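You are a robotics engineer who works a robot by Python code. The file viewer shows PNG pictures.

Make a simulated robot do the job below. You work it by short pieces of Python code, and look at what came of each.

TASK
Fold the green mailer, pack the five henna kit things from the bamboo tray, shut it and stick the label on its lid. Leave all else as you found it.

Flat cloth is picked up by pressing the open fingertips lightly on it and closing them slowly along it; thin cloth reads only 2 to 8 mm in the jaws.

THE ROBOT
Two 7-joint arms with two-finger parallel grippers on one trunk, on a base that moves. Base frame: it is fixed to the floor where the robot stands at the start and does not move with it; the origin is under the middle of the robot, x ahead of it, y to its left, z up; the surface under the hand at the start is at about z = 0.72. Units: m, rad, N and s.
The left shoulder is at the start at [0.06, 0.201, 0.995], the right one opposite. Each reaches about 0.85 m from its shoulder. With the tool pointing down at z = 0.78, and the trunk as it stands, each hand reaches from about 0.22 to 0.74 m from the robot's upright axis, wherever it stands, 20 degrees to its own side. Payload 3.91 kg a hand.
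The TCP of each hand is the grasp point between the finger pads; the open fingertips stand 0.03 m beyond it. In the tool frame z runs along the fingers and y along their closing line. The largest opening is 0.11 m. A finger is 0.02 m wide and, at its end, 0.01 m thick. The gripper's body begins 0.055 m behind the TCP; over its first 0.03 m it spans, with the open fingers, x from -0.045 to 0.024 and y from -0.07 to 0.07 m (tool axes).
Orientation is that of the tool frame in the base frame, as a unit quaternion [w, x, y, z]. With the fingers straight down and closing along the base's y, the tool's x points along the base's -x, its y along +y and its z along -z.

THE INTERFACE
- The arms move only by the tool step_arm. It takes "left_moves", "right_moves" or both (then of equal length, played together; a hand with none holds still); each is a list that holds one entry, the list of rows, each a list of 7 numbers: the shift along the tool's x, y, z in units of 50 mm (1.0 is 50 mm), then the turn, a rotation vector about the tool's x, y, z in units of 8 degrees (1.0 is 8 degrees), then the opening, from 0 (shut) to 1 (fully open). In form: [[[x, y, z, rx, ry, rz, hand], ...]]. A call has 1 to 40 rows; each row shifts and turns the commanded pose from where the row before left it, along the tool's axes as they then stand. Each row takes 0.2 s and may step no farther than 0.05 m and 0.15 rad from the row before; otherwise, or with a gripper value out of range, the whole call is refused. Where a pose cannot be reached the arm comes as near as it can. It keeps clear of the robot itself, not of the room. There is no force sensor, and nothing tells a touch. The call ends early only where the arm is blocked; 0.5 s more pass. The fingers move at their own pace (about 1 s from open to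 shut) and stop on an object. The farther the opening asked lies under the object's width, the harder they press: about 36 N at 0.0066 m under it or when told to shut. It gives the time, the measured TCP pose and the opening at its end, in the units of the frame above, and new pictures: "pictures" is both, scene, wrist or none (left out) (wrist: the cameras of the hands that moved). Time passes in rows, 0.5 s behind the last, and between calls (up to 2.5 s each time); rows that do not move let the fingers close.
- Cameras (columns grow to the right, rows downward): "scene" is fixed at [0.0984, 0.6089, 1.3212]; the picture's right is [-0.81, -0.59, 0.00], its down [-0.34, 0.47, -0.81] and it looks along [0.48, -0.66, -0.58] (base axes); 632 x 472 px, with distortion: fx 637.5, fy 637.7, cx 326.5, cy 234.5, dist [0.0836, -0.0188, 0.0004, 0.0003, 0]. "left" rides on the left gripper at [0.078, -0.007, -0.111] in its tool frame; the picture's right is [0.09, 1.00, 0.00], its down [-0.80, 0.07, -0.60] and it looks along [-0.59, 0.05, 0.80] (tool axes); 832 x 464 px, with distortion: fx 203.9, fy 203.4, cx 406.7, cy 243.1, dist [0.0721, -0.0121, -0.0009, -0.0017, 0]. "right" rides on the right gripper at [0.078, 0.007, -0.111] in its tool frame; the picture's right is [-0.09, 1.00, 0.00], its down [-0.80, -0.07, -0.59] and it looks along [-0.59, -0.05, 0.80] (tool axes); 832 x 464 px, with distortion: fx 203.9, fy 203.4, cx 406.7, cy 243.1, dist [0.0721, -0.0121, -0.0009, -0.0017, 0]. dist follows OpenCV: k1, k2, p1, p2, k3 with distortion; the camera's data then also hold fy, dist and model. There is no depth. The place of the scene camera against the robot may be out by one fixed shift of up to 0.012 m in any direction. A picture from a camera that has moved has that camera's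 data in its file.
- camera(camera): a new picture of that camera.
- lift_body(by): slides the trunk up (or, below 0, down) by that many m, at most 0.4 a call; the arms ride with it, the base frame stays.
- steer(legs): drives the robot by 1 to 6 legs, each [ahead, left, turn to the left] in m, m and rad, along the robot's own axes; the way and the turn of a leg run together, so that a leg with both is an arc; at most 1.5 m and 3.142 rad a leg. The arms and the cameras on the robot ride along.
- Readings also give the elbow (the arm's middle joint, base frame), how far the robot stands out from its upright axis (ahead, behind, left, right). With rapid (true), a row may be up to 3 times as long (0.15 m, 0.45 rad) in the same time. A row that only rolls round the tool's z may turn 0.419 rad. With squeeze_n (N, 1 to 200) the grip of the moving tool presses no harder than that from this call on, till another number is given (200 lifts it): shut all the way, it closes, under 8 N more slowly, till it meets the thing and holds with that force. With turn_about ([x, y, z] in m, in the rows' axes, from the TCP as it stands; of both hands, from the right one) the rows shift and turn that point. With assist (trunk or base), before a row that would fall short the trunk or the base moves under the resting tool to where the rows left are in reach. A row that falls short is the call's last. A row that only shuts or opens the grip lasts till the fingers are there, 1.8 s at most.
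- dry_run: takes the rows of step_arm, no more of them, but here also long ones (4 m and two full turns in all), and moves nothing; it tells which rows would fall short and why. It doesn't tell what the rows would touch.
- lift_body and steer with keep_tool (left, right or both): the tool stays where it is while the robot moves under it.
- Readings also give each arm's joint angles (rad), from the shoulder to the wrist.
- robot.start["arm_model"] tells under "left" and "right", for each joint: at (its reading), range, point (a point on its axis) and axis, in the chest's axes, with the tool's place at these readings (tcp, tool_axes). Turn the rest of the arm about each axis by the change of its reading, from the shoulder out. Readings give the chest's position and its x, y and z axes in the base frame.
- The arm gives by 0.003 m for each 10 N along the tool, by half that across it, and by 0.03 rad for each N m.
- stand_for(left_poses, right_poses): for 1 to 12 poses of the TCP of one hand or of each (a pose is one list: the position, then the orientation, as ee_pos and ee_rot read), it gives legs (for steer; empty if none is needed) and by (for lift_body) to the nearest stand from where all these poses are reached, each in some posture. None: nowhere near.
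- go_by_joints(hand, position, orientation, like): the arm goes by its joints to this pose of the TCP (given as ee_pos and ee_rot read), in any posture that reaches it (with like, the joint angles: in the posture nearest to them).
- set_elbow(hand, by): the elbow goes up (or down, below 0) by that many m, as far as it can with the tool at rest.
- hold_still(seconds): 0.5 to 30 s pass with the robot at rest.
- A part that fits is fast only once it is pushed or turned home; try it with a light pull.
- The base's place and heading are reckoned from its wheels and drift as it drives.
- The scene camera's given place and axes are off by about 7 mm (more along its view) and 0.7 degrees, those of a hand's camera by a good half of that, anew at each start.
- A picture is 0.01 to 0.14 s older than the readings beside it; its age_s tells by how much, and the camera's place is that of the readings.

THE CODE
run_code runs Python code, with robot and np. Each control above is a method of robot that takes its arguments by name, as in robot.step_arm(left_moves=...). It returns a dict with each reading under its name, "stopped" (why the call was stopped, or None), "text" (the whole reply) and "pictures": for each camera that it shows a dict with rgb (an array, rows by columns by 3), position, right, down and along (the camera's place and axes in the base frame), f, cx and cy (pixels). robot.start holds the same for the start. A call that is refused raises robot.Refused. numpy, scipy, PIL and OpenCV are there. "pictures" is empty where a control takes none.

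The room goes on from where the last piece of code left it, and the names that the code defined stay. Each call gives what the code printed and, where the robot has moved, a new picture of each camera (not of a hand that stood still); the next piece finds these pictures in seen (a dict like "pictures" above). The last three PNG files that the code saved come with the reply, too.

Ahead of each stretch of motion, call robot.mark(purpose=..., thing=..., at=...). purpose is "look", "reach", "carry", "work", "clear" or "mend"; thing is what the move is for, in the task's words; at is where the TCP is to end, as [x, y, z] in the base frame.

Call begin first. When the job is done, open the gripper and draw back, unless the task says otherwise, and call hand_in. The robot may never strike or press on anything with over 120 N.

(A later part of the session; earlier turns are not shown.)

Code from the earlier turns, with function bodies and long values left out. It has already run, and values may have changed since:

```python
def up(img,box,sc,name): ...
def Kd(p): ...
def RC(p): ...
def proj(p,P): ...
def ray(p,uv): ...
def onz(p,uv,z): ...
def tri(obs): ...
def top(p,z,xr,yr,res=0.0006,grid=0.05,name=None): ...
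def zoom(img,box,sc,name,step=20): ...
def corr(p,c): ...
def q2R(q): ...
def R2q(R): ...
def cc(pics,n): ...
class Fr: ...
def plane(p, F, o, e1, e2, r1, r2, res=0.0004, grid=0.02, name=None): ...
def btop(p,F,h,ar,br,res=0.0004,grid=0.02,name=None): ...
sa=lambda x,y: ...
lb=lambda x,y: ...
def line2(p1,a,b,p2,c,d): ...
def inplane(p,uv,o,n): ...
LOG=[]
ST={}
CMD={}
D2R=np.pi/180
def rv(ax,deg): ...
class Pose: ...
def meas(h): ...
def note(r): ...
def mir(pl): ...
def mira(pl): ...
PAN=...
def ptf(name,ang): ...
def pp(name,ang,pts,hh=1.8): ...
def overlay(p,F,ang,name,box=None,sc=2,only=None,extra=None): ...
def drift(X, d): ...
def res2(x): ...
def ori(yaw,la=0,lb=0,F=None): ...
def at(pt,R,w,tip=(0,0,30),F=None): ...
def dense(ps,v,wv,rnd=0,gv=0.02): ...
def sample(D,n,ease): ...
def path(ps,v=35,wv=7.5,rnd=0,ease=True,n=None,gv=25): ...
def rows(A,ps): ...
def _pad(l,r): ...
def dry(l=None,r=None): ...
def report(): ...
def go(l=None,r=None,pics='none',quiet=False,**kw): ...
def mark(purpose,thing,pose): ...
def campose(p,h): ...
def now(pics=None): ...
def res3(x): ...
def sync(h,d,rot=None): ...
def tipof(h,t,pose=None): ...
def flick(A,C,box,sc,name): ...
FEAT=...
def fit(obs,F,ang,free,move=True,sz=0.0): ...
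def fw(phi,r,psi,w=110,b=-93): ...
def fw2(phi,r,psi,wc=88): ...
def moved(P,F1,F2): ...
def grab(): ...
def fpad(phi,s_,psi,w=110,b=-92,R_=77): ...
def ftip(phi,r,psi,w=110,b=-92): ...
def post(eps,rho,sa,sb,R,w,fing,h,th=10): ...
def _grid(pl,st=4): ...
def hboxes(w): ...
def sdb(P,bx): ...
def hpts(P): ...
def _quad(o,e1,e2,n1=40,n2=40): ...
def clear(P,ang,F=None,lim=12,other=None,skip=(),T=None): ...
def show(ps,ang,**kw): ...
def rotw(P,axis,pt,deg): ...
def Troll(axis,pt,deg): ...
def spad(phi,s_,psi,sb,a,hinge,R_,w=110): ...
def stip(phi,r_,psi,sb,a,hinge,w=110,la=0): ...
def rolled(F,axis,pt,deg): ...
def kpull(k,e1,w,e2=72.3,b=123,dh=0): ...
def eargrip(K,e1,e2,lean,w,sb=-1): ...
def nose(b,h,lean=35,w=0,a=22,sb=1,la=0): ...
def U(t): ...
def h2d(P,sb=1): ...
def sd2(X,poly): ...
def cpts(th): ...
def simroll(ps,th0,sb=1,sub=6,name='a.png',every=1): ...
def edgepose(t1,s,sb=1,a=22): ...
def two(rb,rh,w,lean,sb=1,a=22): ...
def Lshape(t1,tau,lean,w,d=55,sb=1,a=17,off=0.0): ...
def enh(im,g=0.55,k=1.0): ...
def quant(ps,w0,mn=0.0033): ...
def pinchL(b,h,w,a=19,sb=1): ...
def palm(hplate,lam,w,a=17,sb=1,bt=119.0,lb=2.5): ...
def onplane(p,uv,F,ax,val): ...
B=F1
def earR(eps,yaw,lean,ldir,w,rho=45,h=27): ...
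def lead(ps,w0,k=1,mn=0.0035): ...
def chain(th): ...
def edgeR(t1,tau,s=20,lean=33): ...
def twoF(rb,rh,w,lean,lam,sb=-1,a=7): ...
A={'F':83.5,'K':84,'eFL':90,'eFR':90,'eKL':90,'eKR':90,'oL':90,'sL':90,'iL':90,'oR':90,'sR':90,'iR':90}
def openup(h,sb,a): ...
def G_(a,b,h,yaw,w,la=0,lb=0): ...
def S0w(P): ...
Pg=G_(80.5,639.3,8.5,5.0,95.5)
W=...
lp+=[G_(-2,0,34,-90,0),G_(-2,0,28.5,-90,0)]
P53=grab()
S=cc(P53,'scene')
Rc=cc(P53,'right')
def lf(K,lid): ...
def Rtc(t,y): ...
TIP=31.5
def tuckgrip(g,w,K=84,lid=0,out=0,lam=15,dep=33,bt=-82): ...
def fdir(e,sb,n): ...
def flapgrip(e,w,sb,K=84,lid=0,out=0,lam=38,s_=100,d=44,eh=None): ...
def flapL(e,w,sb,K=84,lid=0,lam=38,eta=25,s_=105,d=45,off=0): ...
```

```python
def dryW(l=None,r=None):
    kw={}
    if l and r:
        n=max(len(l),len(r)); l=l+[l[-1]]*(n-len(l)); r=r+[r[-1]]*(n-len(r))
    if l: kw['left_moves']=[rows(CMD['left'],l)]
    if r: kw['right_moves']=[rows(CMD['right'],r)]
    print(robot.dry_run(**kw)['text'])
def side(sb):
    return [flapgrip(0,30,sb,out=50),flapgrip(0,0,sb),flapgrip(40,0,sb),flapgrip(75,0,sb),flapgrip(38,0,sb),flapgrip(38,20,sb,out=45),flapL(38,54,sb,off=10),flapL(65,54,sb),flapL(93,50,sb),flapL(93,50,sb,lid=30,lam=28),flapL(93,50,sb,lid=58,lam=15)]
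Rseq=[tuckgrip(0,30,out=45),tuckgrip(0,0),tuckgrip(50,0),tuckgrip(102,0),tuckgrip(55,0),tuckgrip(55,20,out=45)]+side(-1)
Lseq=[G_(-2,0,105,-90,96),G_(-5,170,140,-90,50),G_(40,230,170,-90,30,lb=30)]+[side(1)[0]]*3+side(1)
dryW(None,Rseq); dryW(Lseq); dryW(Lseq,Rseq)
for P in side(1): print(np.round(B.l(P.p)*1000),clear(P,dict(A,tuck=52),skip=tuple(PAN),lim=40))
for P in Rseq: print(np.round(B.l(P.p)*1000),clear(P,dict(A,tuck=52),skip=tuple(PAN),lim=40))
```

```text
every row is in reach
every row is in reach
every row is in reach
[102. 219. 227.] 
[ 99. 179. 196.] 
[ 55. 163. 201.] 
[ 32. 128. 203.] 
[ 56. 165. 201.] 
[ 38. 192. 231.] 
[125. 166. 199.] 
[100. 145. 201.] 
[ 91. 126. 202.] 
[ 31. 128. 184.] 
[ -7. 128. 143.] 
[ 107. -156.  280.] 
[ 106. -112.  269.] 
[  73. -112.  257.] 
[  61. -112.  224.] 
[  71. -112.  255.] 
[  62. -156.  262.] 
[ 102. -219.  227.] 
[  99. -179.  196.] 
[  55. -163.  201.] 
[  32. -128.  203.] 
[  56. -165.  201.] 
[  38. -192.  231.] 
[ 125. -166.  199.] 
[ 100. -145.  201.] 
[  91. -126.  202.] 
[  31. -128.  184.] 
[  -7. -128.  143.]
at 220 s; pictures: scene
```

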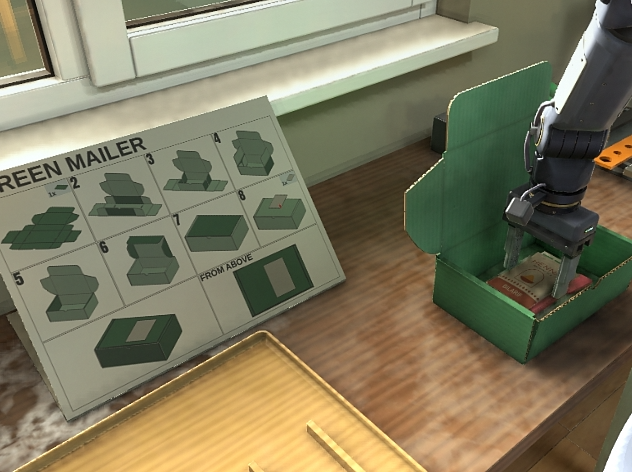

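```python
P_=CMD['left'].sh((0,0,-1.5)); Po=Pose(P_.p,P_.R,0.096)
LW=[Po,G_(-2,0,75,-90,96),G_(-6,30,112,-90,90),G_(-8,160,140,-90,55,lb=18),G_(30,225,180,-90,36,lb=38),G_(80,222,200,-90,30,lb=48),flapgrip(0,30,1,out=46)]
lp=lead(path(LW,v=32,wv=7.5,rnd=0.45),0.096,k=0)
Tp=tuckgrip(0,30,out=42)
mid=path([CMD['right'],Tp],n=10,v=500,wv=500,ease=False)[5]
RW=[CMD['right'],mid.sh((0,-22,8)),Tp]
rp=lead(path(RW,v=32,wv=8.2,rnd=0.5),0.040,k=0)
print(len(lp),len(rp))
for i in range(max(len(lp),len(rp))):
    Pl=lp[min(i,len(lp)-1)]; Pr=rp[min(i,len(rp)-1)]
    c=clear(Pl,A,lim=14),clear(Pr,A,lim=14,other=Pl)
    if c[0] or c[1]: print(i,c)
dry(lp,rp)
mark('clear','henna powder pouch',G_(-2,0,75,-90,96))
go([P_,Po],quiet=True)
mark('reach','lid flaps of the green mailer',lp[-1])
go(lp,rp,squeeze_n=200)
P54=grab()
overlay(cc(P54,'left'),B,A,'l.png',sc=1.5); overlay(cc(P54,'right'),B,A,'r.png',sc=1.5);
```

```text
15 15
dry(15 rows): every row is in reach
t 224.4 rows 15
left tcp [100.9 216.7 227.4] err [-0.7  1.3  2.8] rot err [ 0.13 -0.29  0.27] w 29.4/30.0 [0.271, 0.548, -0.047, 1.553, 0.593, 1.264, -1.984]
right tcp [ 105.3 -151.9  278.2] err [-2.1  1.1 -1.4] rot err [-0.05  0.1  -0.16] w 29.5/30.0 [0.021, 0.787, -0.393, 1.279, 1.072, 1.738, -2.108]
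at 224 s; pictures: scene, right, left, l.png, r.png
```

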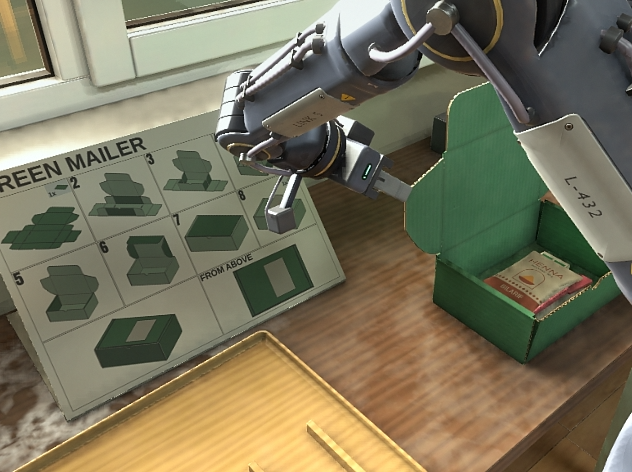

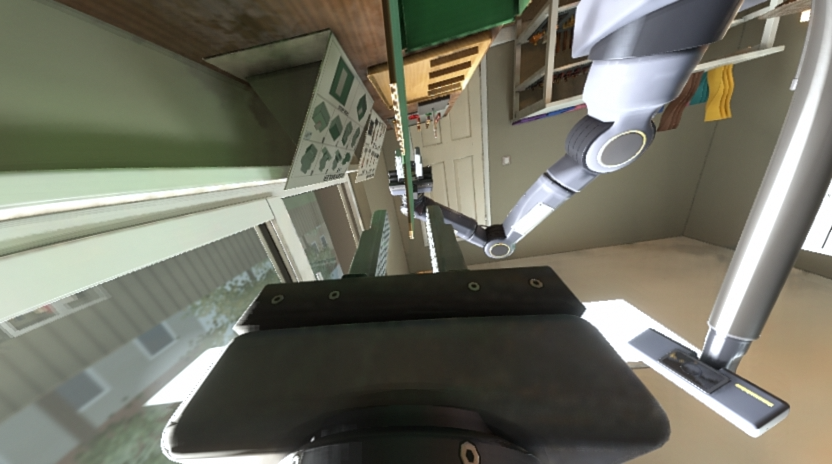

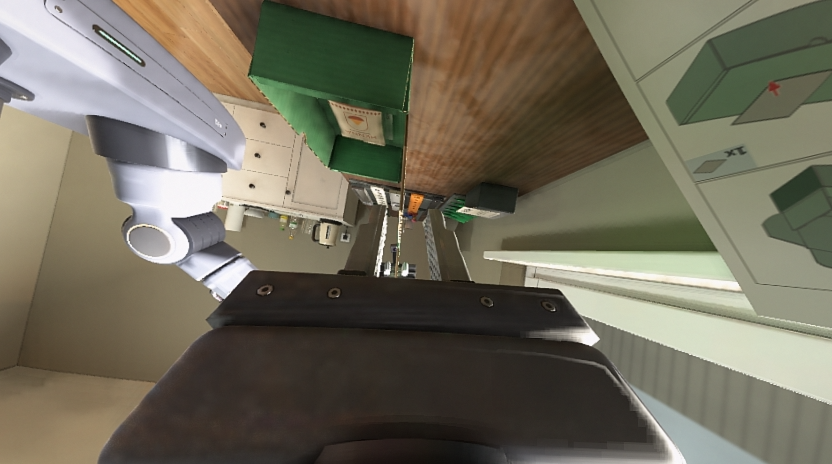

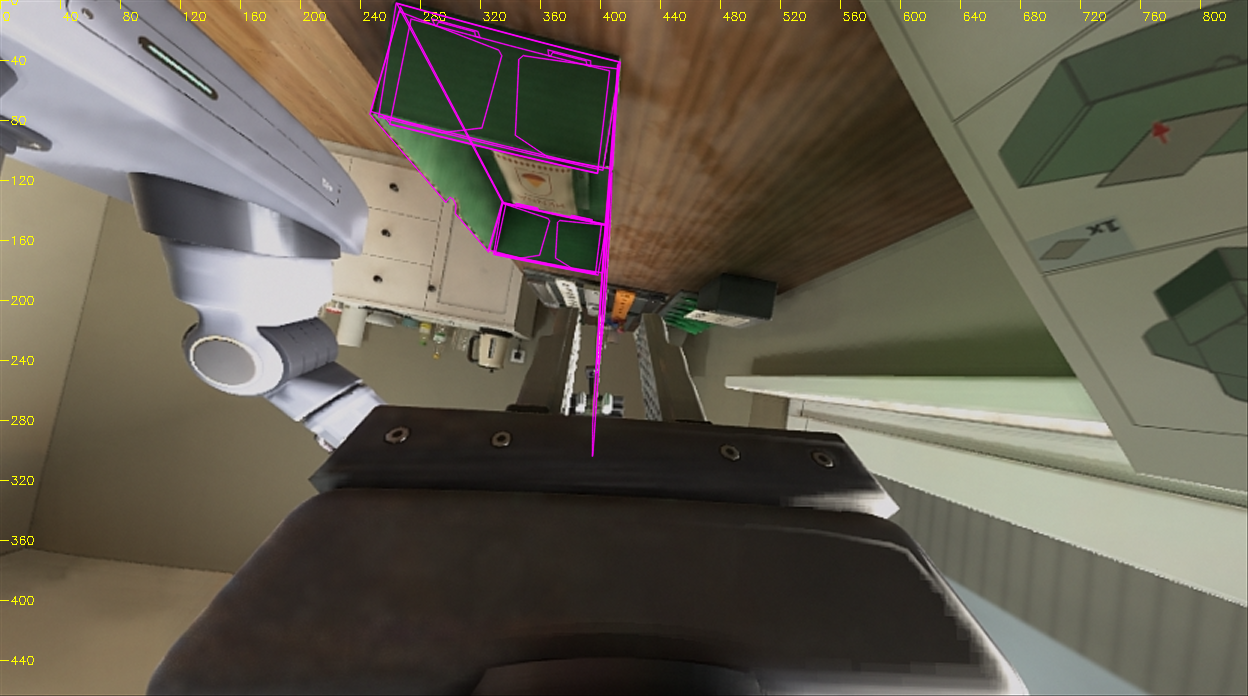

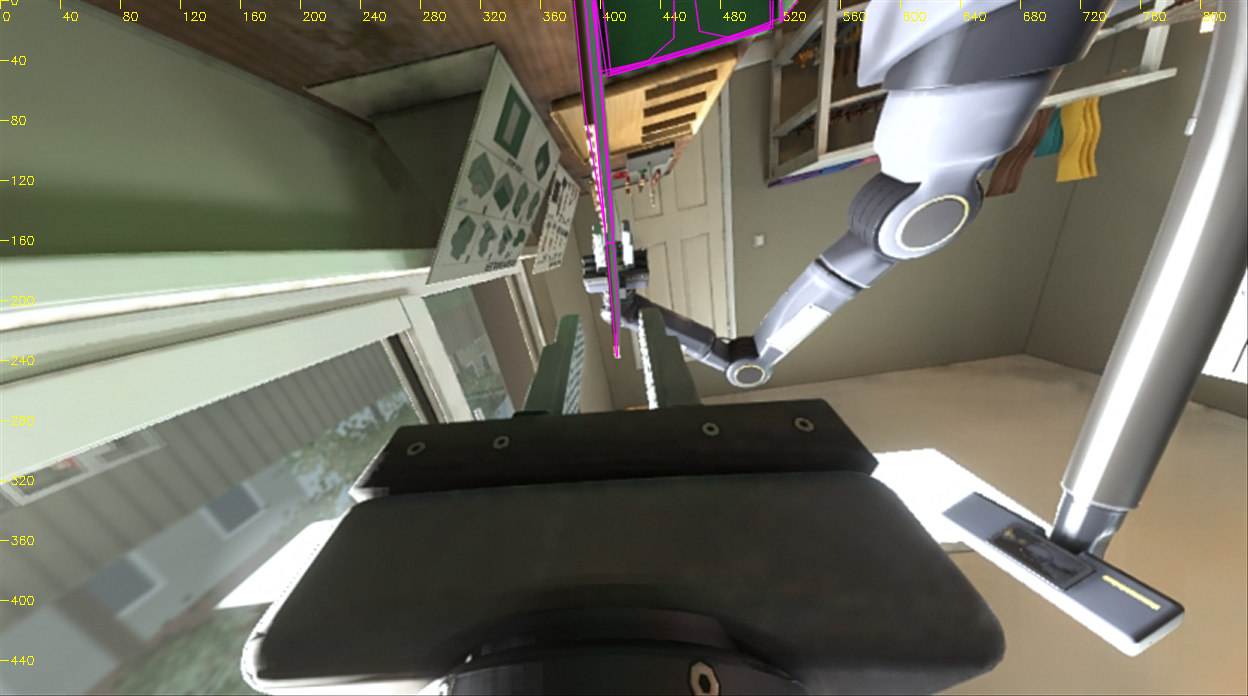

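```python
sync('left',(-0.5,0.9,2.0)); sync('right',(-1.5,0.8,-1.0))
lp=path([CMD['left'],flapgrip(0,22,1)],n=5,v=30); rp=path([CMD['right'],tuckgrip(0,22)],n=5,v=30)
lp=[Pose(p.p,p.R,0.022) for p in lp]+[flapgrip(0,0,1)]; rp=[Pose(p.p,p.R,0.022) for p in rp]+[tuckgrip(0,0)]
mark('reach','lid flaps of the green mailer',rp[-1])
go(lp,rp)
if max(ST['left_width'],ST['right_width'])<0.004 and min(ST['left_width'],ST['right_width'])>0.001:
    rp=path([tuckgrip(g,0) for g in range(0,103,6)],v=30,wv=8.2)
    mark('work','tuck flap of the lid',rp[-1])
    go(None,rp)
    P55=grab()
    overlay(cc(P55,'scene'),B,dict(A,tuck=102),'s.png',box=(390,40,632,380),sc=3.5)
```

```text
t 226.7 rows 6
left tcp [100.1 179.5 197. ] err [1.5 0.4 0.5] rot err [-0.09  0.01  0.21] w 2.1/0.0 [0.234, 0.609, -0.017, 1.609, 0.621, 1.143, -1.998]
right tcp [ 108.7 -111.7  270.7] err [2.5 0.8 1.9] rot err [ 0.05  0.23 -0.18] w 1.7/0.0 [-0.051, 0.798, -0.387, 1.342, 1.105, 1.656, -2.124]
t 230.4 rows 15
left tcp [100.2 180.  197.2] err [1.6 0.9 0.7] rot err [ 0.12 -0.29 -0.09] w 2.1/0.0 [0.236, 0.609, -0.017, 1.604, 0.616, 1.143, -2.002]
right tcp [  62.4 -112.7  227.1] err [ 1.5 -0.3  3.5] rot err [ 0.17 -0.4  -0.66] w 1.7/0.0 [1.168, 1.59, 1.559, 1.772, -0.443, 0.831, -3.025]
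at 230 s; pictures: scene, right, left, s.png
```

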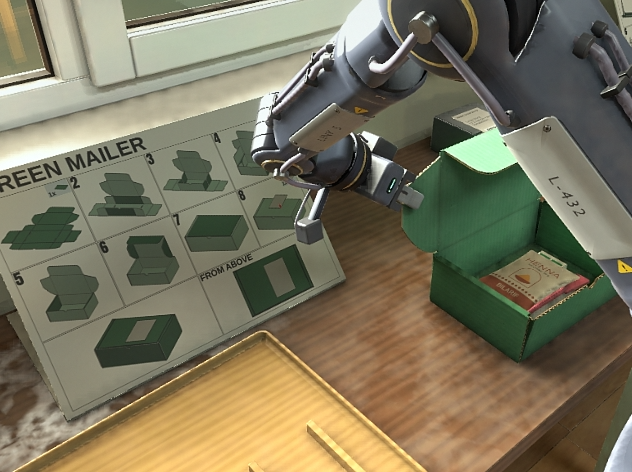

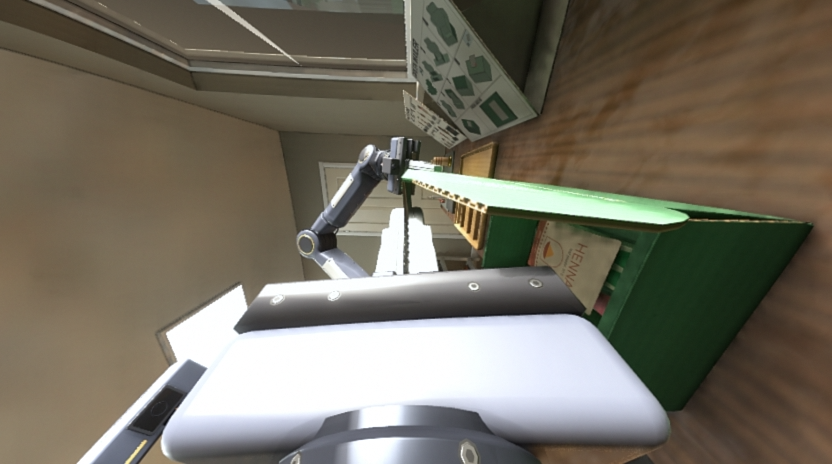

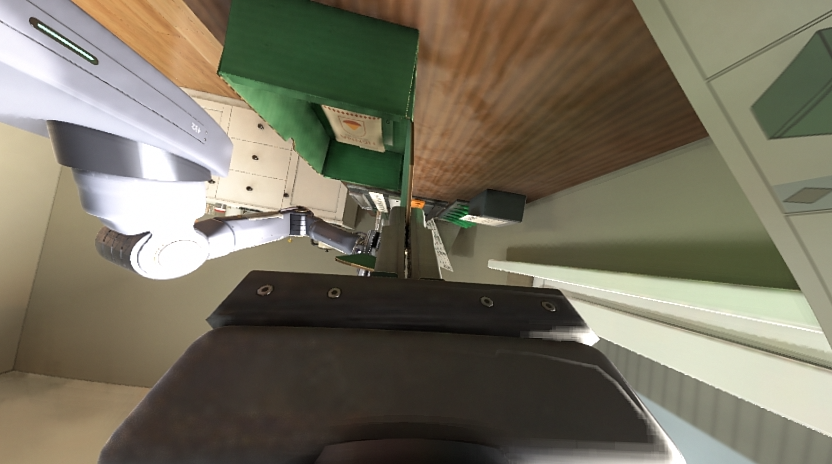

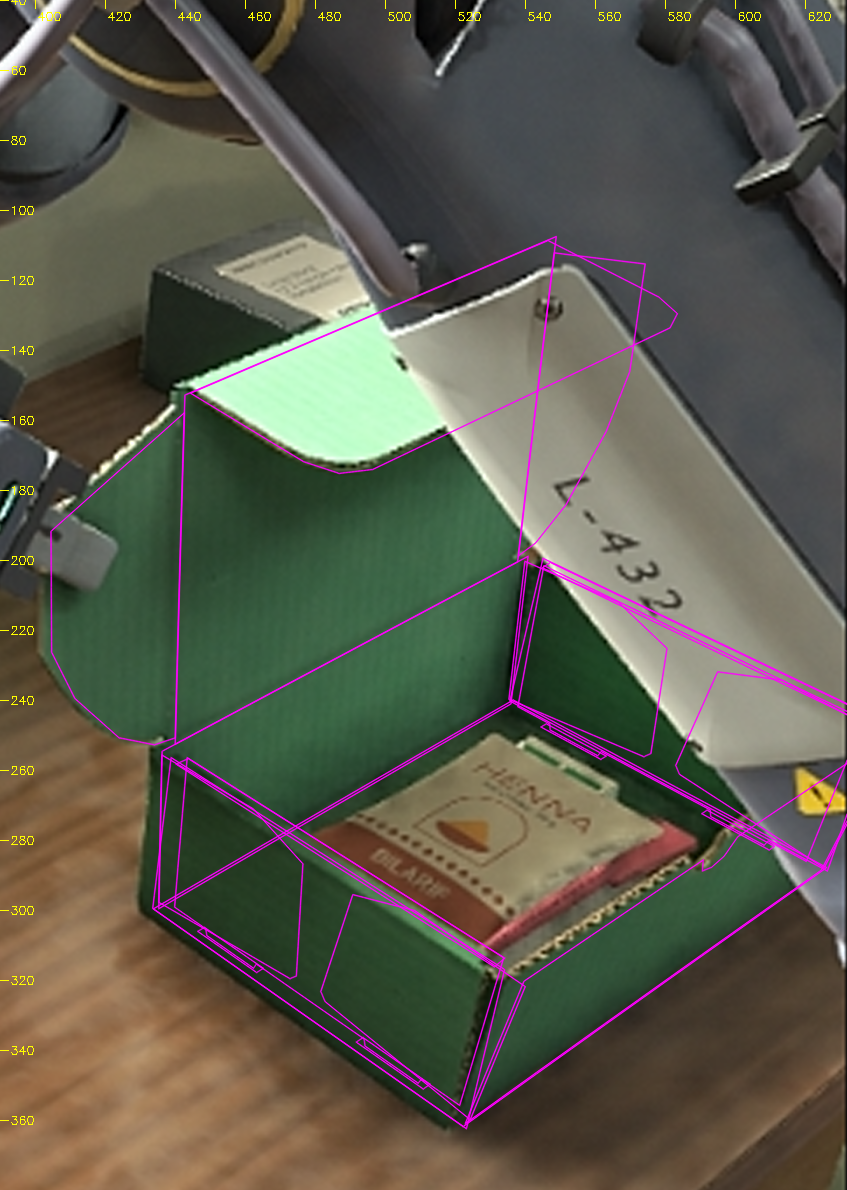

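```python
print('right elbow',np.round(B.l(np.array(ST['right_elbow']))*1000),'before',np.round(B.l(np.array(LOG[-2]['st']['right_elbow']))*1000), 'chest',np.round(B.l(np.array(ST['chest position']))*1000))
S=cc(P55,'scene'); Lc=cc(P55,'left'); Rc=cc(P55,'right')
zoom(enh(S['rgb'],0.6),(395,130,560,375),5,'a.png',10)
```

```text
right elbow [-266. -449.  164.] before [-134. -240.  503.] chest [-408.   58.  273.]
at 230 s; pictures: a.png
```

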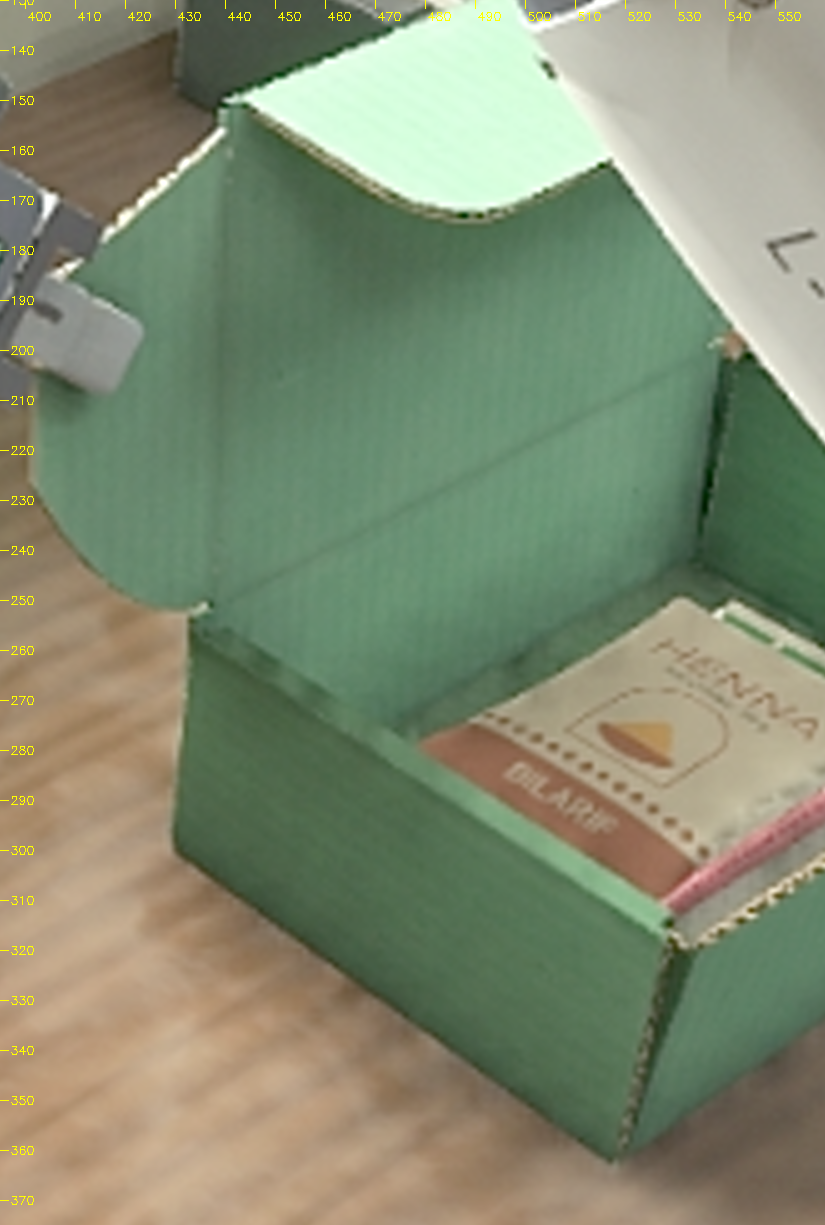

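```python
P56=grab()
print(A)
```

```text
{'F': 83.5, 'K': 84, 'eFL': 90, 'eFR': 90, 'eKL': 90, 'eKR': 90, 'oL': 90, 'sL': 90, 'iL': 90, 'oR': 90, 'sR': 90, 'iR': 90}
at 230 s; pictures: none, as the robot has not moved
```

```python
A2=dict(A); A2.update(lid=12,tuck=102,dL=0,dR=0)
print(FEAT.keys())
print({k:(PAN[k][:3]) for k in PAN})
overlay(P56['scene'],B,A2,'o_scene.png',box=(330,80,632,420),sc=3)
overlay(P56['left'],B,A2,'o_left.png',sc=1.6)
overlay(P56['right'],B,A2,'o_right.png',sc=1.6)
report()
print(B.l(CMD['left'].p)*1000,B.l(CMD['right'].p)*1000, B.l(flapgrip(0,0,1).p)*1000, B.l(tuckgrip(102,0).p)*1000)
```

```text
dict_keys(['cLB', 'cLF', 'cRB', 'cRF', 'sLBb', 'sLBf', 'sLFb', 'sLFf', 'sRBb', 'sRBf', 'sRFb', 'sRFf', 'fwR', 'eRF1', 'eRF2', 'eRF3', 'oRf', 'oRb', 'lR', 'lL', 'fwL', 'nL', 'nR', 'eLF1', 'eLF2', 'iLf', 'iLb', 'iRf', 'iRb', 'eRB2', 'eLB2', 'oLf', 'oLb', 'kTL', 'dL1', 'dL0', 'fTL', 'eLB3', 'eLB1', 'tuL', 'eRB1', 'oRb2'])
{'base': (None, None, None), 'F': ('base', (-77.5, 0), (0, 1, 0)), 'K': ('base', (77.5, 0), (0, -1, 0)), 'eFL': ('F', (0, 117.5), (1, 0, 0)), 'eFR': ('F', (0, -117.5), (-1, 0, 0)), 'eKL': ('K', (0, 117.5), (1, 0, 0)), 'eKR': ('K', (0, -117.5), (-1, 0, 0)), 'oL': ('base', (0, 120), (1, 0, 0)), 'sL': ('oL', (0, 198.5), (1, 0, 0)), 'iL': ('sL', (0, 205), (1, 0, 0)), 'oR': ('base', (0, -120), (-1, 0, 0)), 'sR': ('oR', (0, -198.5), (-1, 0, 0)), 'iR': ('sR', (0, -205), (-1, 0, 0)), 'lid': ('K', (155, 0), (0, -1, 0)), 'dL': ('lid', (0, 110), (1, 0, 0)), 'dR': ('lid', (0, -110), (-1, 0, 0)), 'tuck': ('lid', (306, 0), (0, -1, 0))}
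left tcp [100.2 180.  197.2] err [1.6 0.9 0.7] rot err [ 0.12 -0.29 -0.09] w 2.1/0.0 [0.236, 0.609, -0.017, 1.604, 0.616, 1.143, -2.002]
right tcp [  62.4 -112.7  227.1] err [ 1.5 -0.3  3.5] rot err [ 0.17 -0.4  -0.66] w 1.7/0.0 [1.168, 1.59, 1.559, 1.772, -0.443, 0.831, -3.025]
[ 98.581  179.1223 196.4147] [  60.9574 -112.4267  223.5466] [ 98.581  179.1223 196.4147] [  60.9574 -112.4267  223.5466]
at 230 s; pictures: o_scene.png, o_left.png, o_right.png
```

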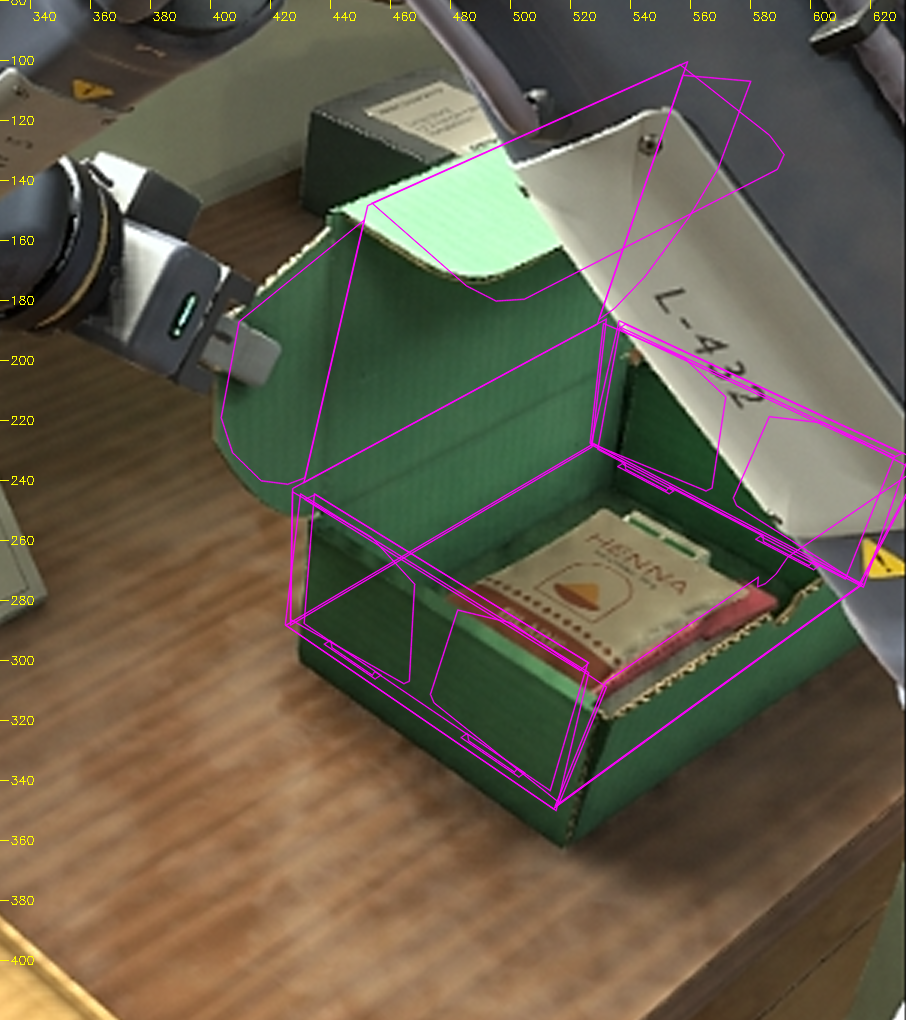

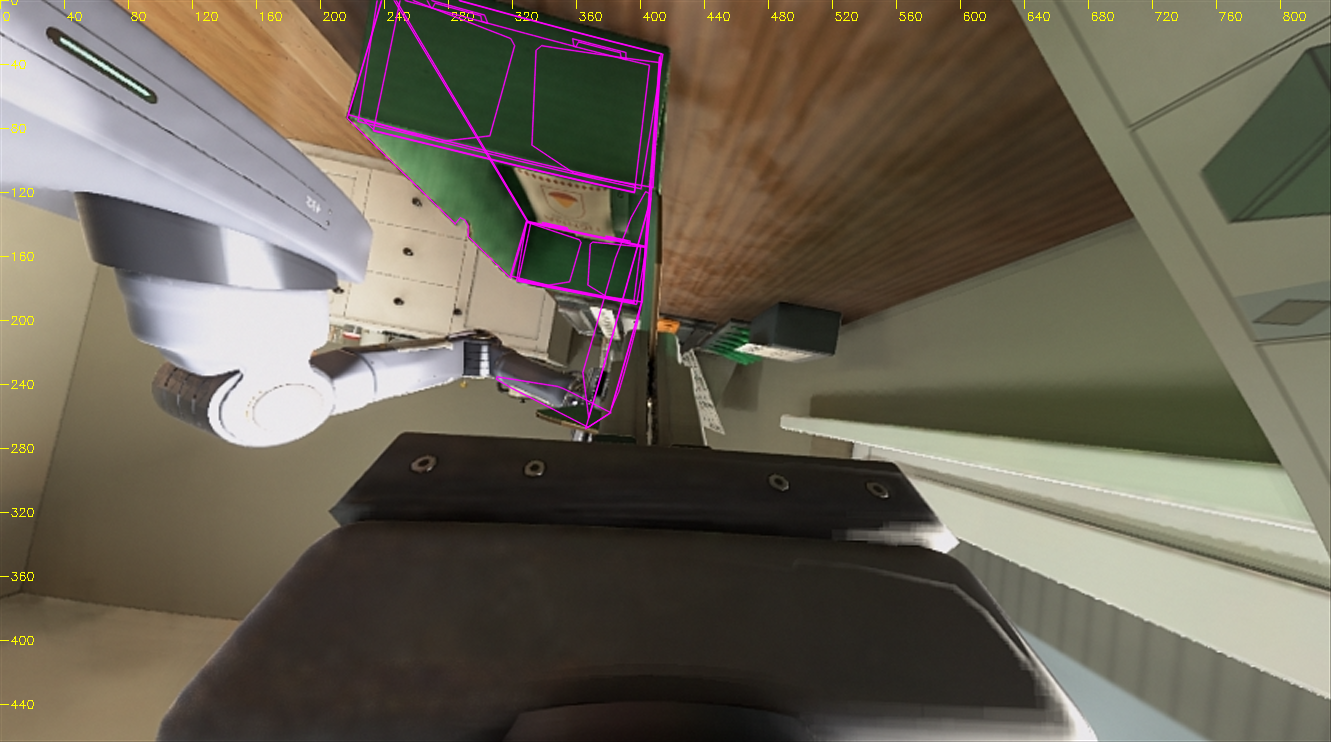

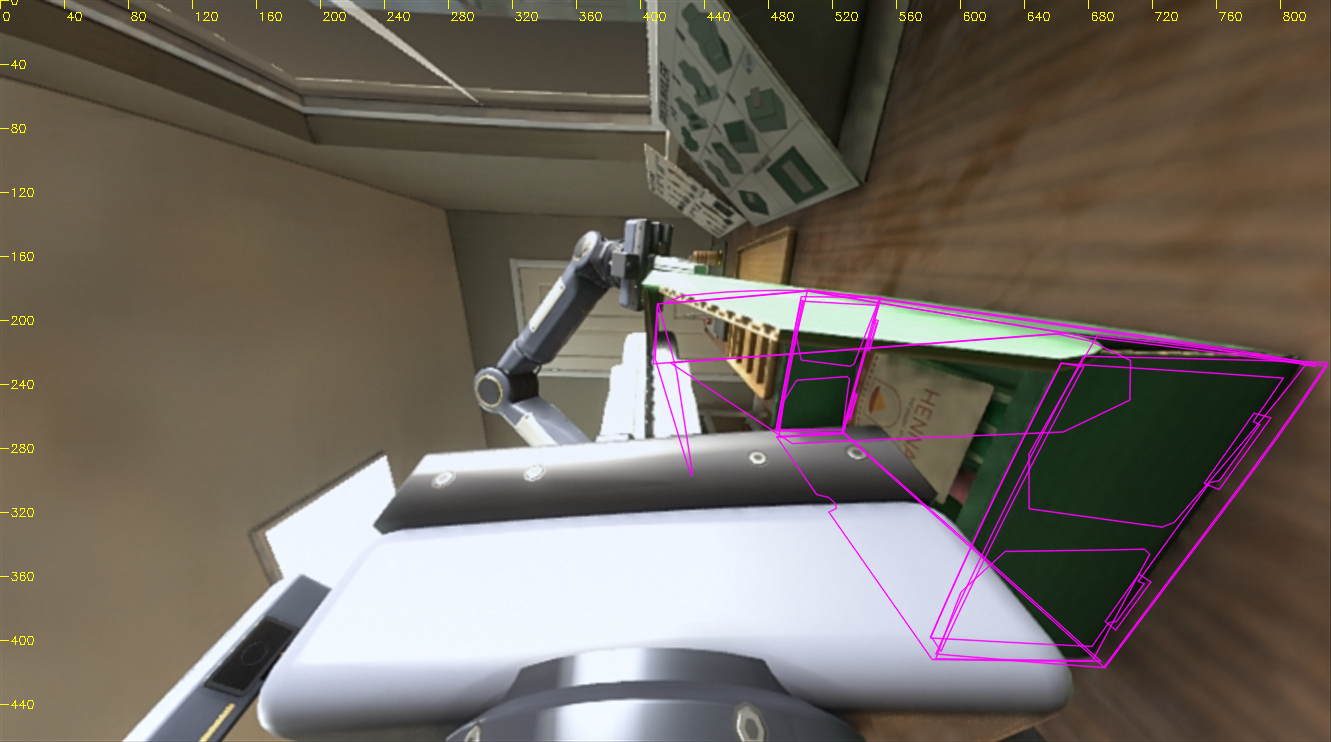

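```python
A2=dict(A); A2.update(lid=0,tuck=102,dL=0,dR=0)
cs,cl,cr=[cc(P56,n) for n in('scene','left','right')]
overlay(cs,B,A2,'o_scene.png',box=(380,120,632,390),sc=4)
overlay(cl,B,A2,'o_left.png',box=(200,0,480,280),sc=4)
overlay(cr,B,A2,'o_right.png',box=(380,140,832,440),sc=3)
```

```text
at 230 s; pictures: o_scene.png, o_left.png, o_right.png
```

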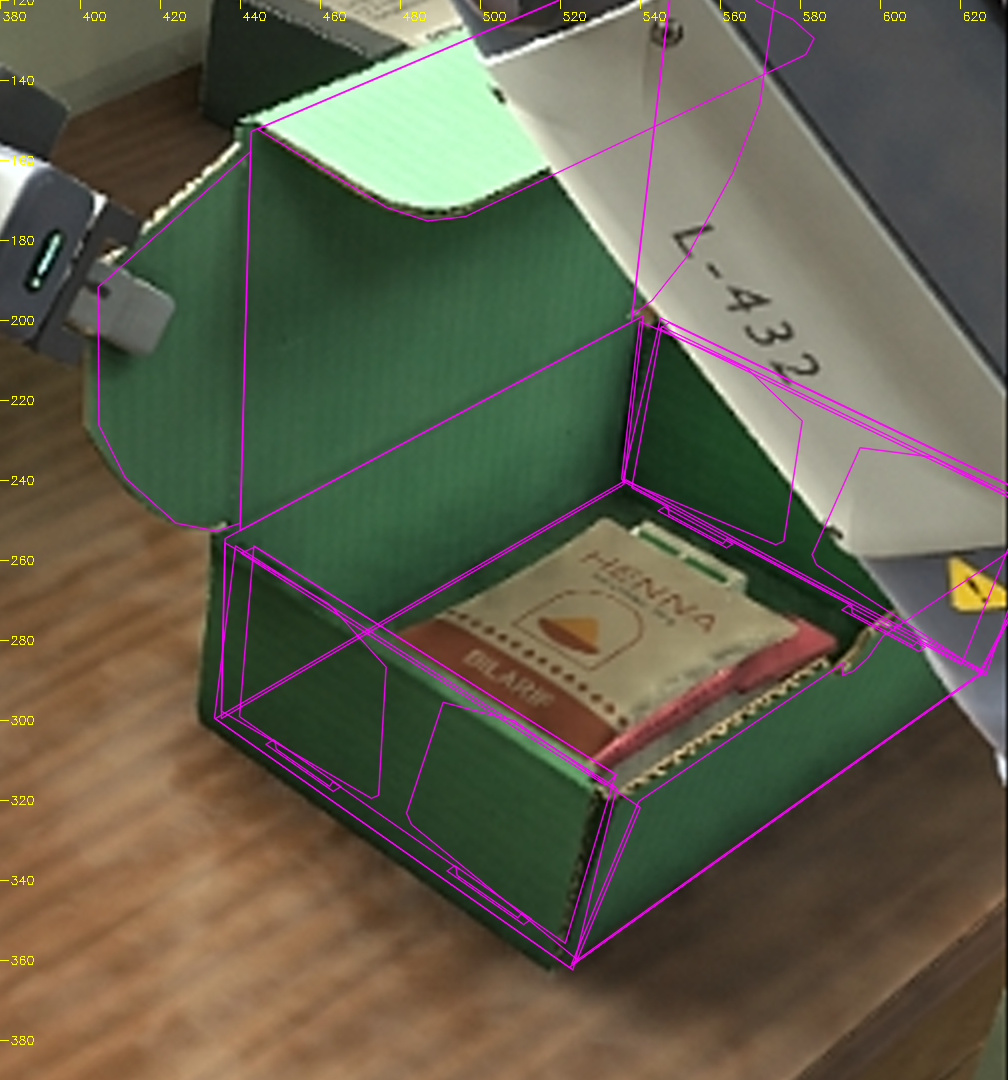

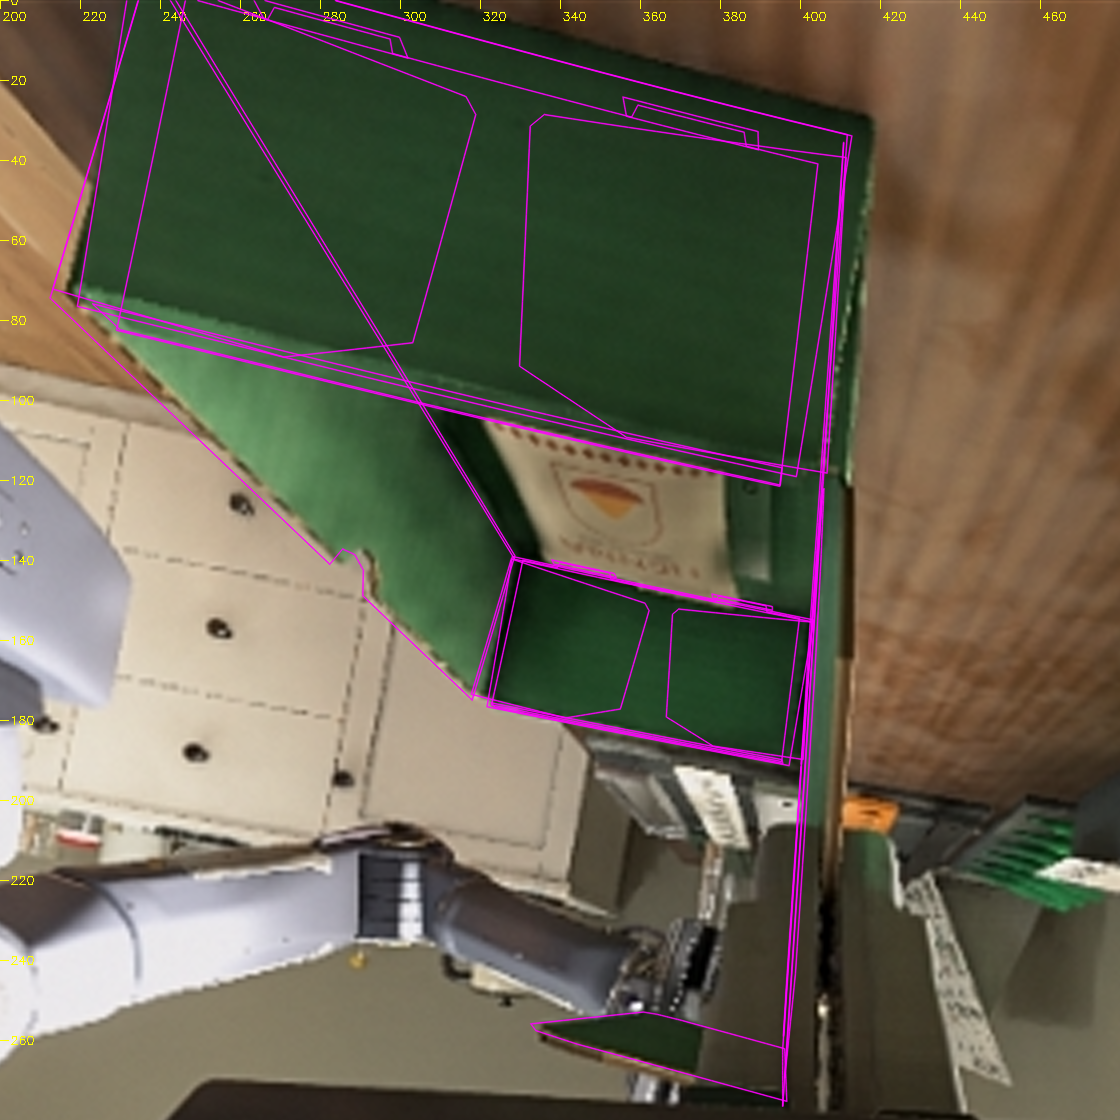

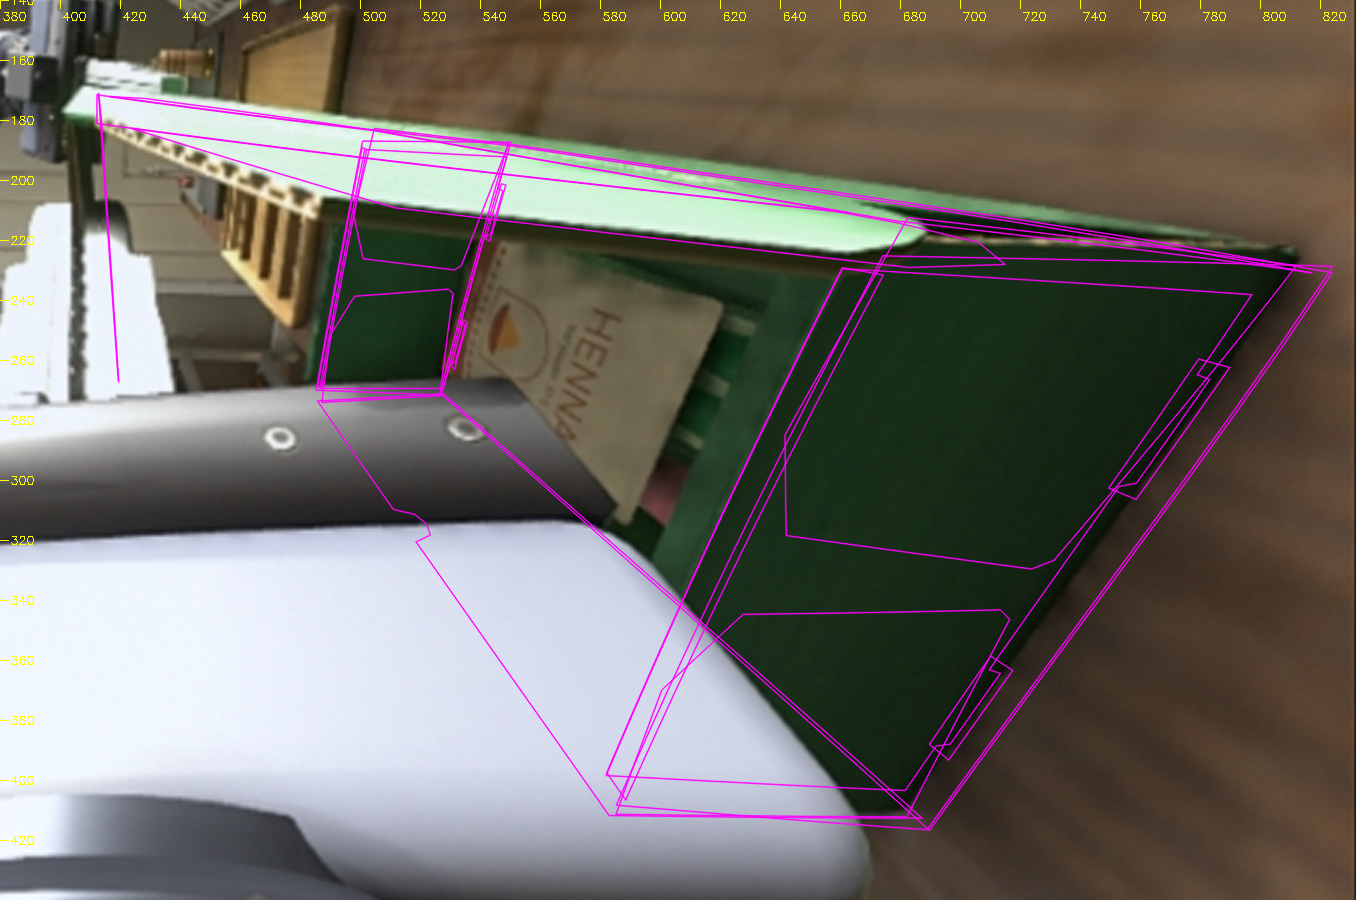

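```python
print(FEAT['fTL'],FEAT['cLB'],FEAT['cRB'])
obs=[(cs,('base',(-79.5,121)),(517.5,362.5)),(cs,('base',(79.5,121)),(429.5,300)),(cs,'fTL',(532,319)),
     (cl,('base',(79.5,121)),(418.3,29.5)),(cl,'fTL',(217,73.5)),
     (cr,('base',(79.5,-121)),(811,223)),(cr,('base',(-79.5,-121)),(680,410))]
Bn,An=fit(obs,B,A2,['F'])
obs2=obs[:5]
Bn2,An2=fit(obs2,B,A2,['F'])
```

```text
('F', (-155.7, 117.6)) ('base', (np.float64(79.65880357411017), np.float64(118.59856941973042))) ('base', (np.float64(79.09864757991666), np.float64(-118.63406925553919)))
shift [ 1.89  5.98 -0.44  0.  ] {'F': 88.0, 'K': 84.0, 'eFL': 90.0, 'eFR': 90.0, 'eKL': 90.0, 'eKR': 90.0, 'oL': 90.0, 'sL': 90.0, 'iL': 90.0, 'oR': 90.0, 'sR': 90.0, 'iR': 90.0, 'lid': 0.0, 'tuck': 102.0, 'dL': 0.0, 'dR': 0.0} res [1.6 1.4 2.1 2.5 2.  3.9 0.6]
shift [ 2.89  4.04 -0.38 -0.  ] {'F': 86.4, 'K': 84.0, 'eFL': 90.0, 'eFR': 90.0, 'eKL': 90.0, 'eKR': 90.0, 'oL': 90.0, 'sL': 90.0, 'iL': 90.0, 'oR': 90.0, 'sR': 90.0, 'iR': 90.0, 'lid': 0.0, 'tuck': 102.0, 'dL': 0.0, 'dR': 0.0} res [1.  1.5 1.1 0.1 0.4]
at 230 s; pictures: none, as the robot has not moved
```

```python
ps1=[CMD['right']]+[tuckgrip(g,0) for g in (92,80,66,54)]
p1=path(ps1,v=30,wv=7.5)
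ps2=[tuckgrip(54,0),tuckgrip(54,18),tuckgrip(54,24,out=42),flapgrip(0,30,-1,out=50).sh((2,0,0))]
p2=path(ps2[1:],v=35,wv=8,rnd=0.6)
A3=dict(A); A3.update(lid=0,tuck=53,dL=0,dR=0)
for P in p2: print(np.round(B.l(P.p)*1000),round(P.w*1000),clear(P,A3,lim=14))
print(len(p1),len(p2))
dry(r=p1+[ps2[1]]*2+p2)
print(ST.keys())
```

```text
[  69. -125.  258.] 20 tuck/tip- 9.0
[  66. -153.  260.] 24 
[  71. -165.  256.] 25 
[  76. -174.  251.] 26 
[  81. -182.  247.] 27 
[  87. -191.  242.] 27 
[  92. -199.  237.] 28 
[  97. -208.  233.] 29 
[ 102. -215.  229.] 30 
[ 104. -219.  227.] 30 
9 10
dry(21 rows): every row is in reach
dict_keys(['stopped', 'time', 'left_ee_pos', 'left_ee_rot', 'left_width', 'left_joint angles', 'left_elbow', 'right_ee_pos', 'right_ee_rot', 'right_width', 'right_joint angles', 'right_elbow', 'trunk travel left (down, up)', 'robot x, y, heading', 'stands out', 'chest position', 'chest axes', 'arm_model', "left joints allow a turn about the tool's z of", "right joints allow a turn about the tool's z of", 'stopped in row 10 (left hand)'])
at 230 s; pictures: scene
```

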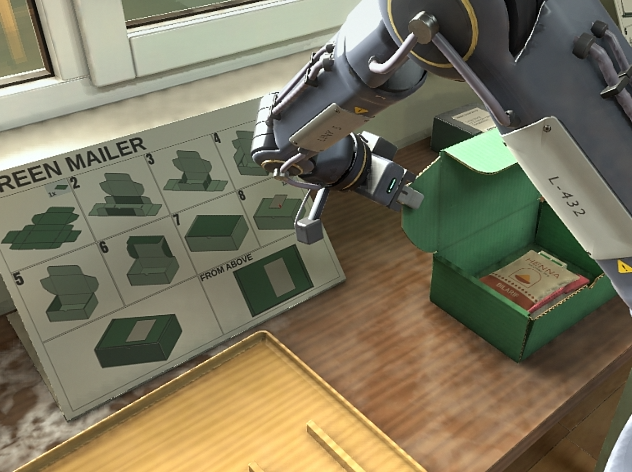

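```python
mark('work','tuck flap of the green mailer',ps1[-1])
go(r=p1)
print('elbow',np.round(B.l(np.array(ST['right_elbow']))*1000))
P57=grab()
cs,cl,cr=[cc(P57,n) for n in('scene','left','right')]
overlay(cs,B,A3,'o_scene.png',box=(380,120,632,390),sc=4)
overlay(cl,B,A3,'o_left.png',box=(200,0,480,280),sc=4)
overlay(cr,B,A3,'o_right.png',sc=1.6)
```

```text
t 232.4 rows 9
left tcp [100.  181.3 196.3] err [ 1.5  2.2 -0.2] rot err [-0.01 -0.05  0.24] w 2.1/0.0 [0.236, 0.611, -0.017, 1.604, 0.618, 1.143, -1.998]
right tcp [  73.2 -112.1  256.8] err [1.9 0.3 1.4] rot err [ 0.01 -0.59 -0.52] w 1.7/0.0 [1.061, 1.293, 1.484, 1.693, -0.314, 0.89, -2.183]
elbow [-242. -461.  268.]
at 232 s; pictures: scene, right, o_scene.png, o_left.png, o_right.png
```

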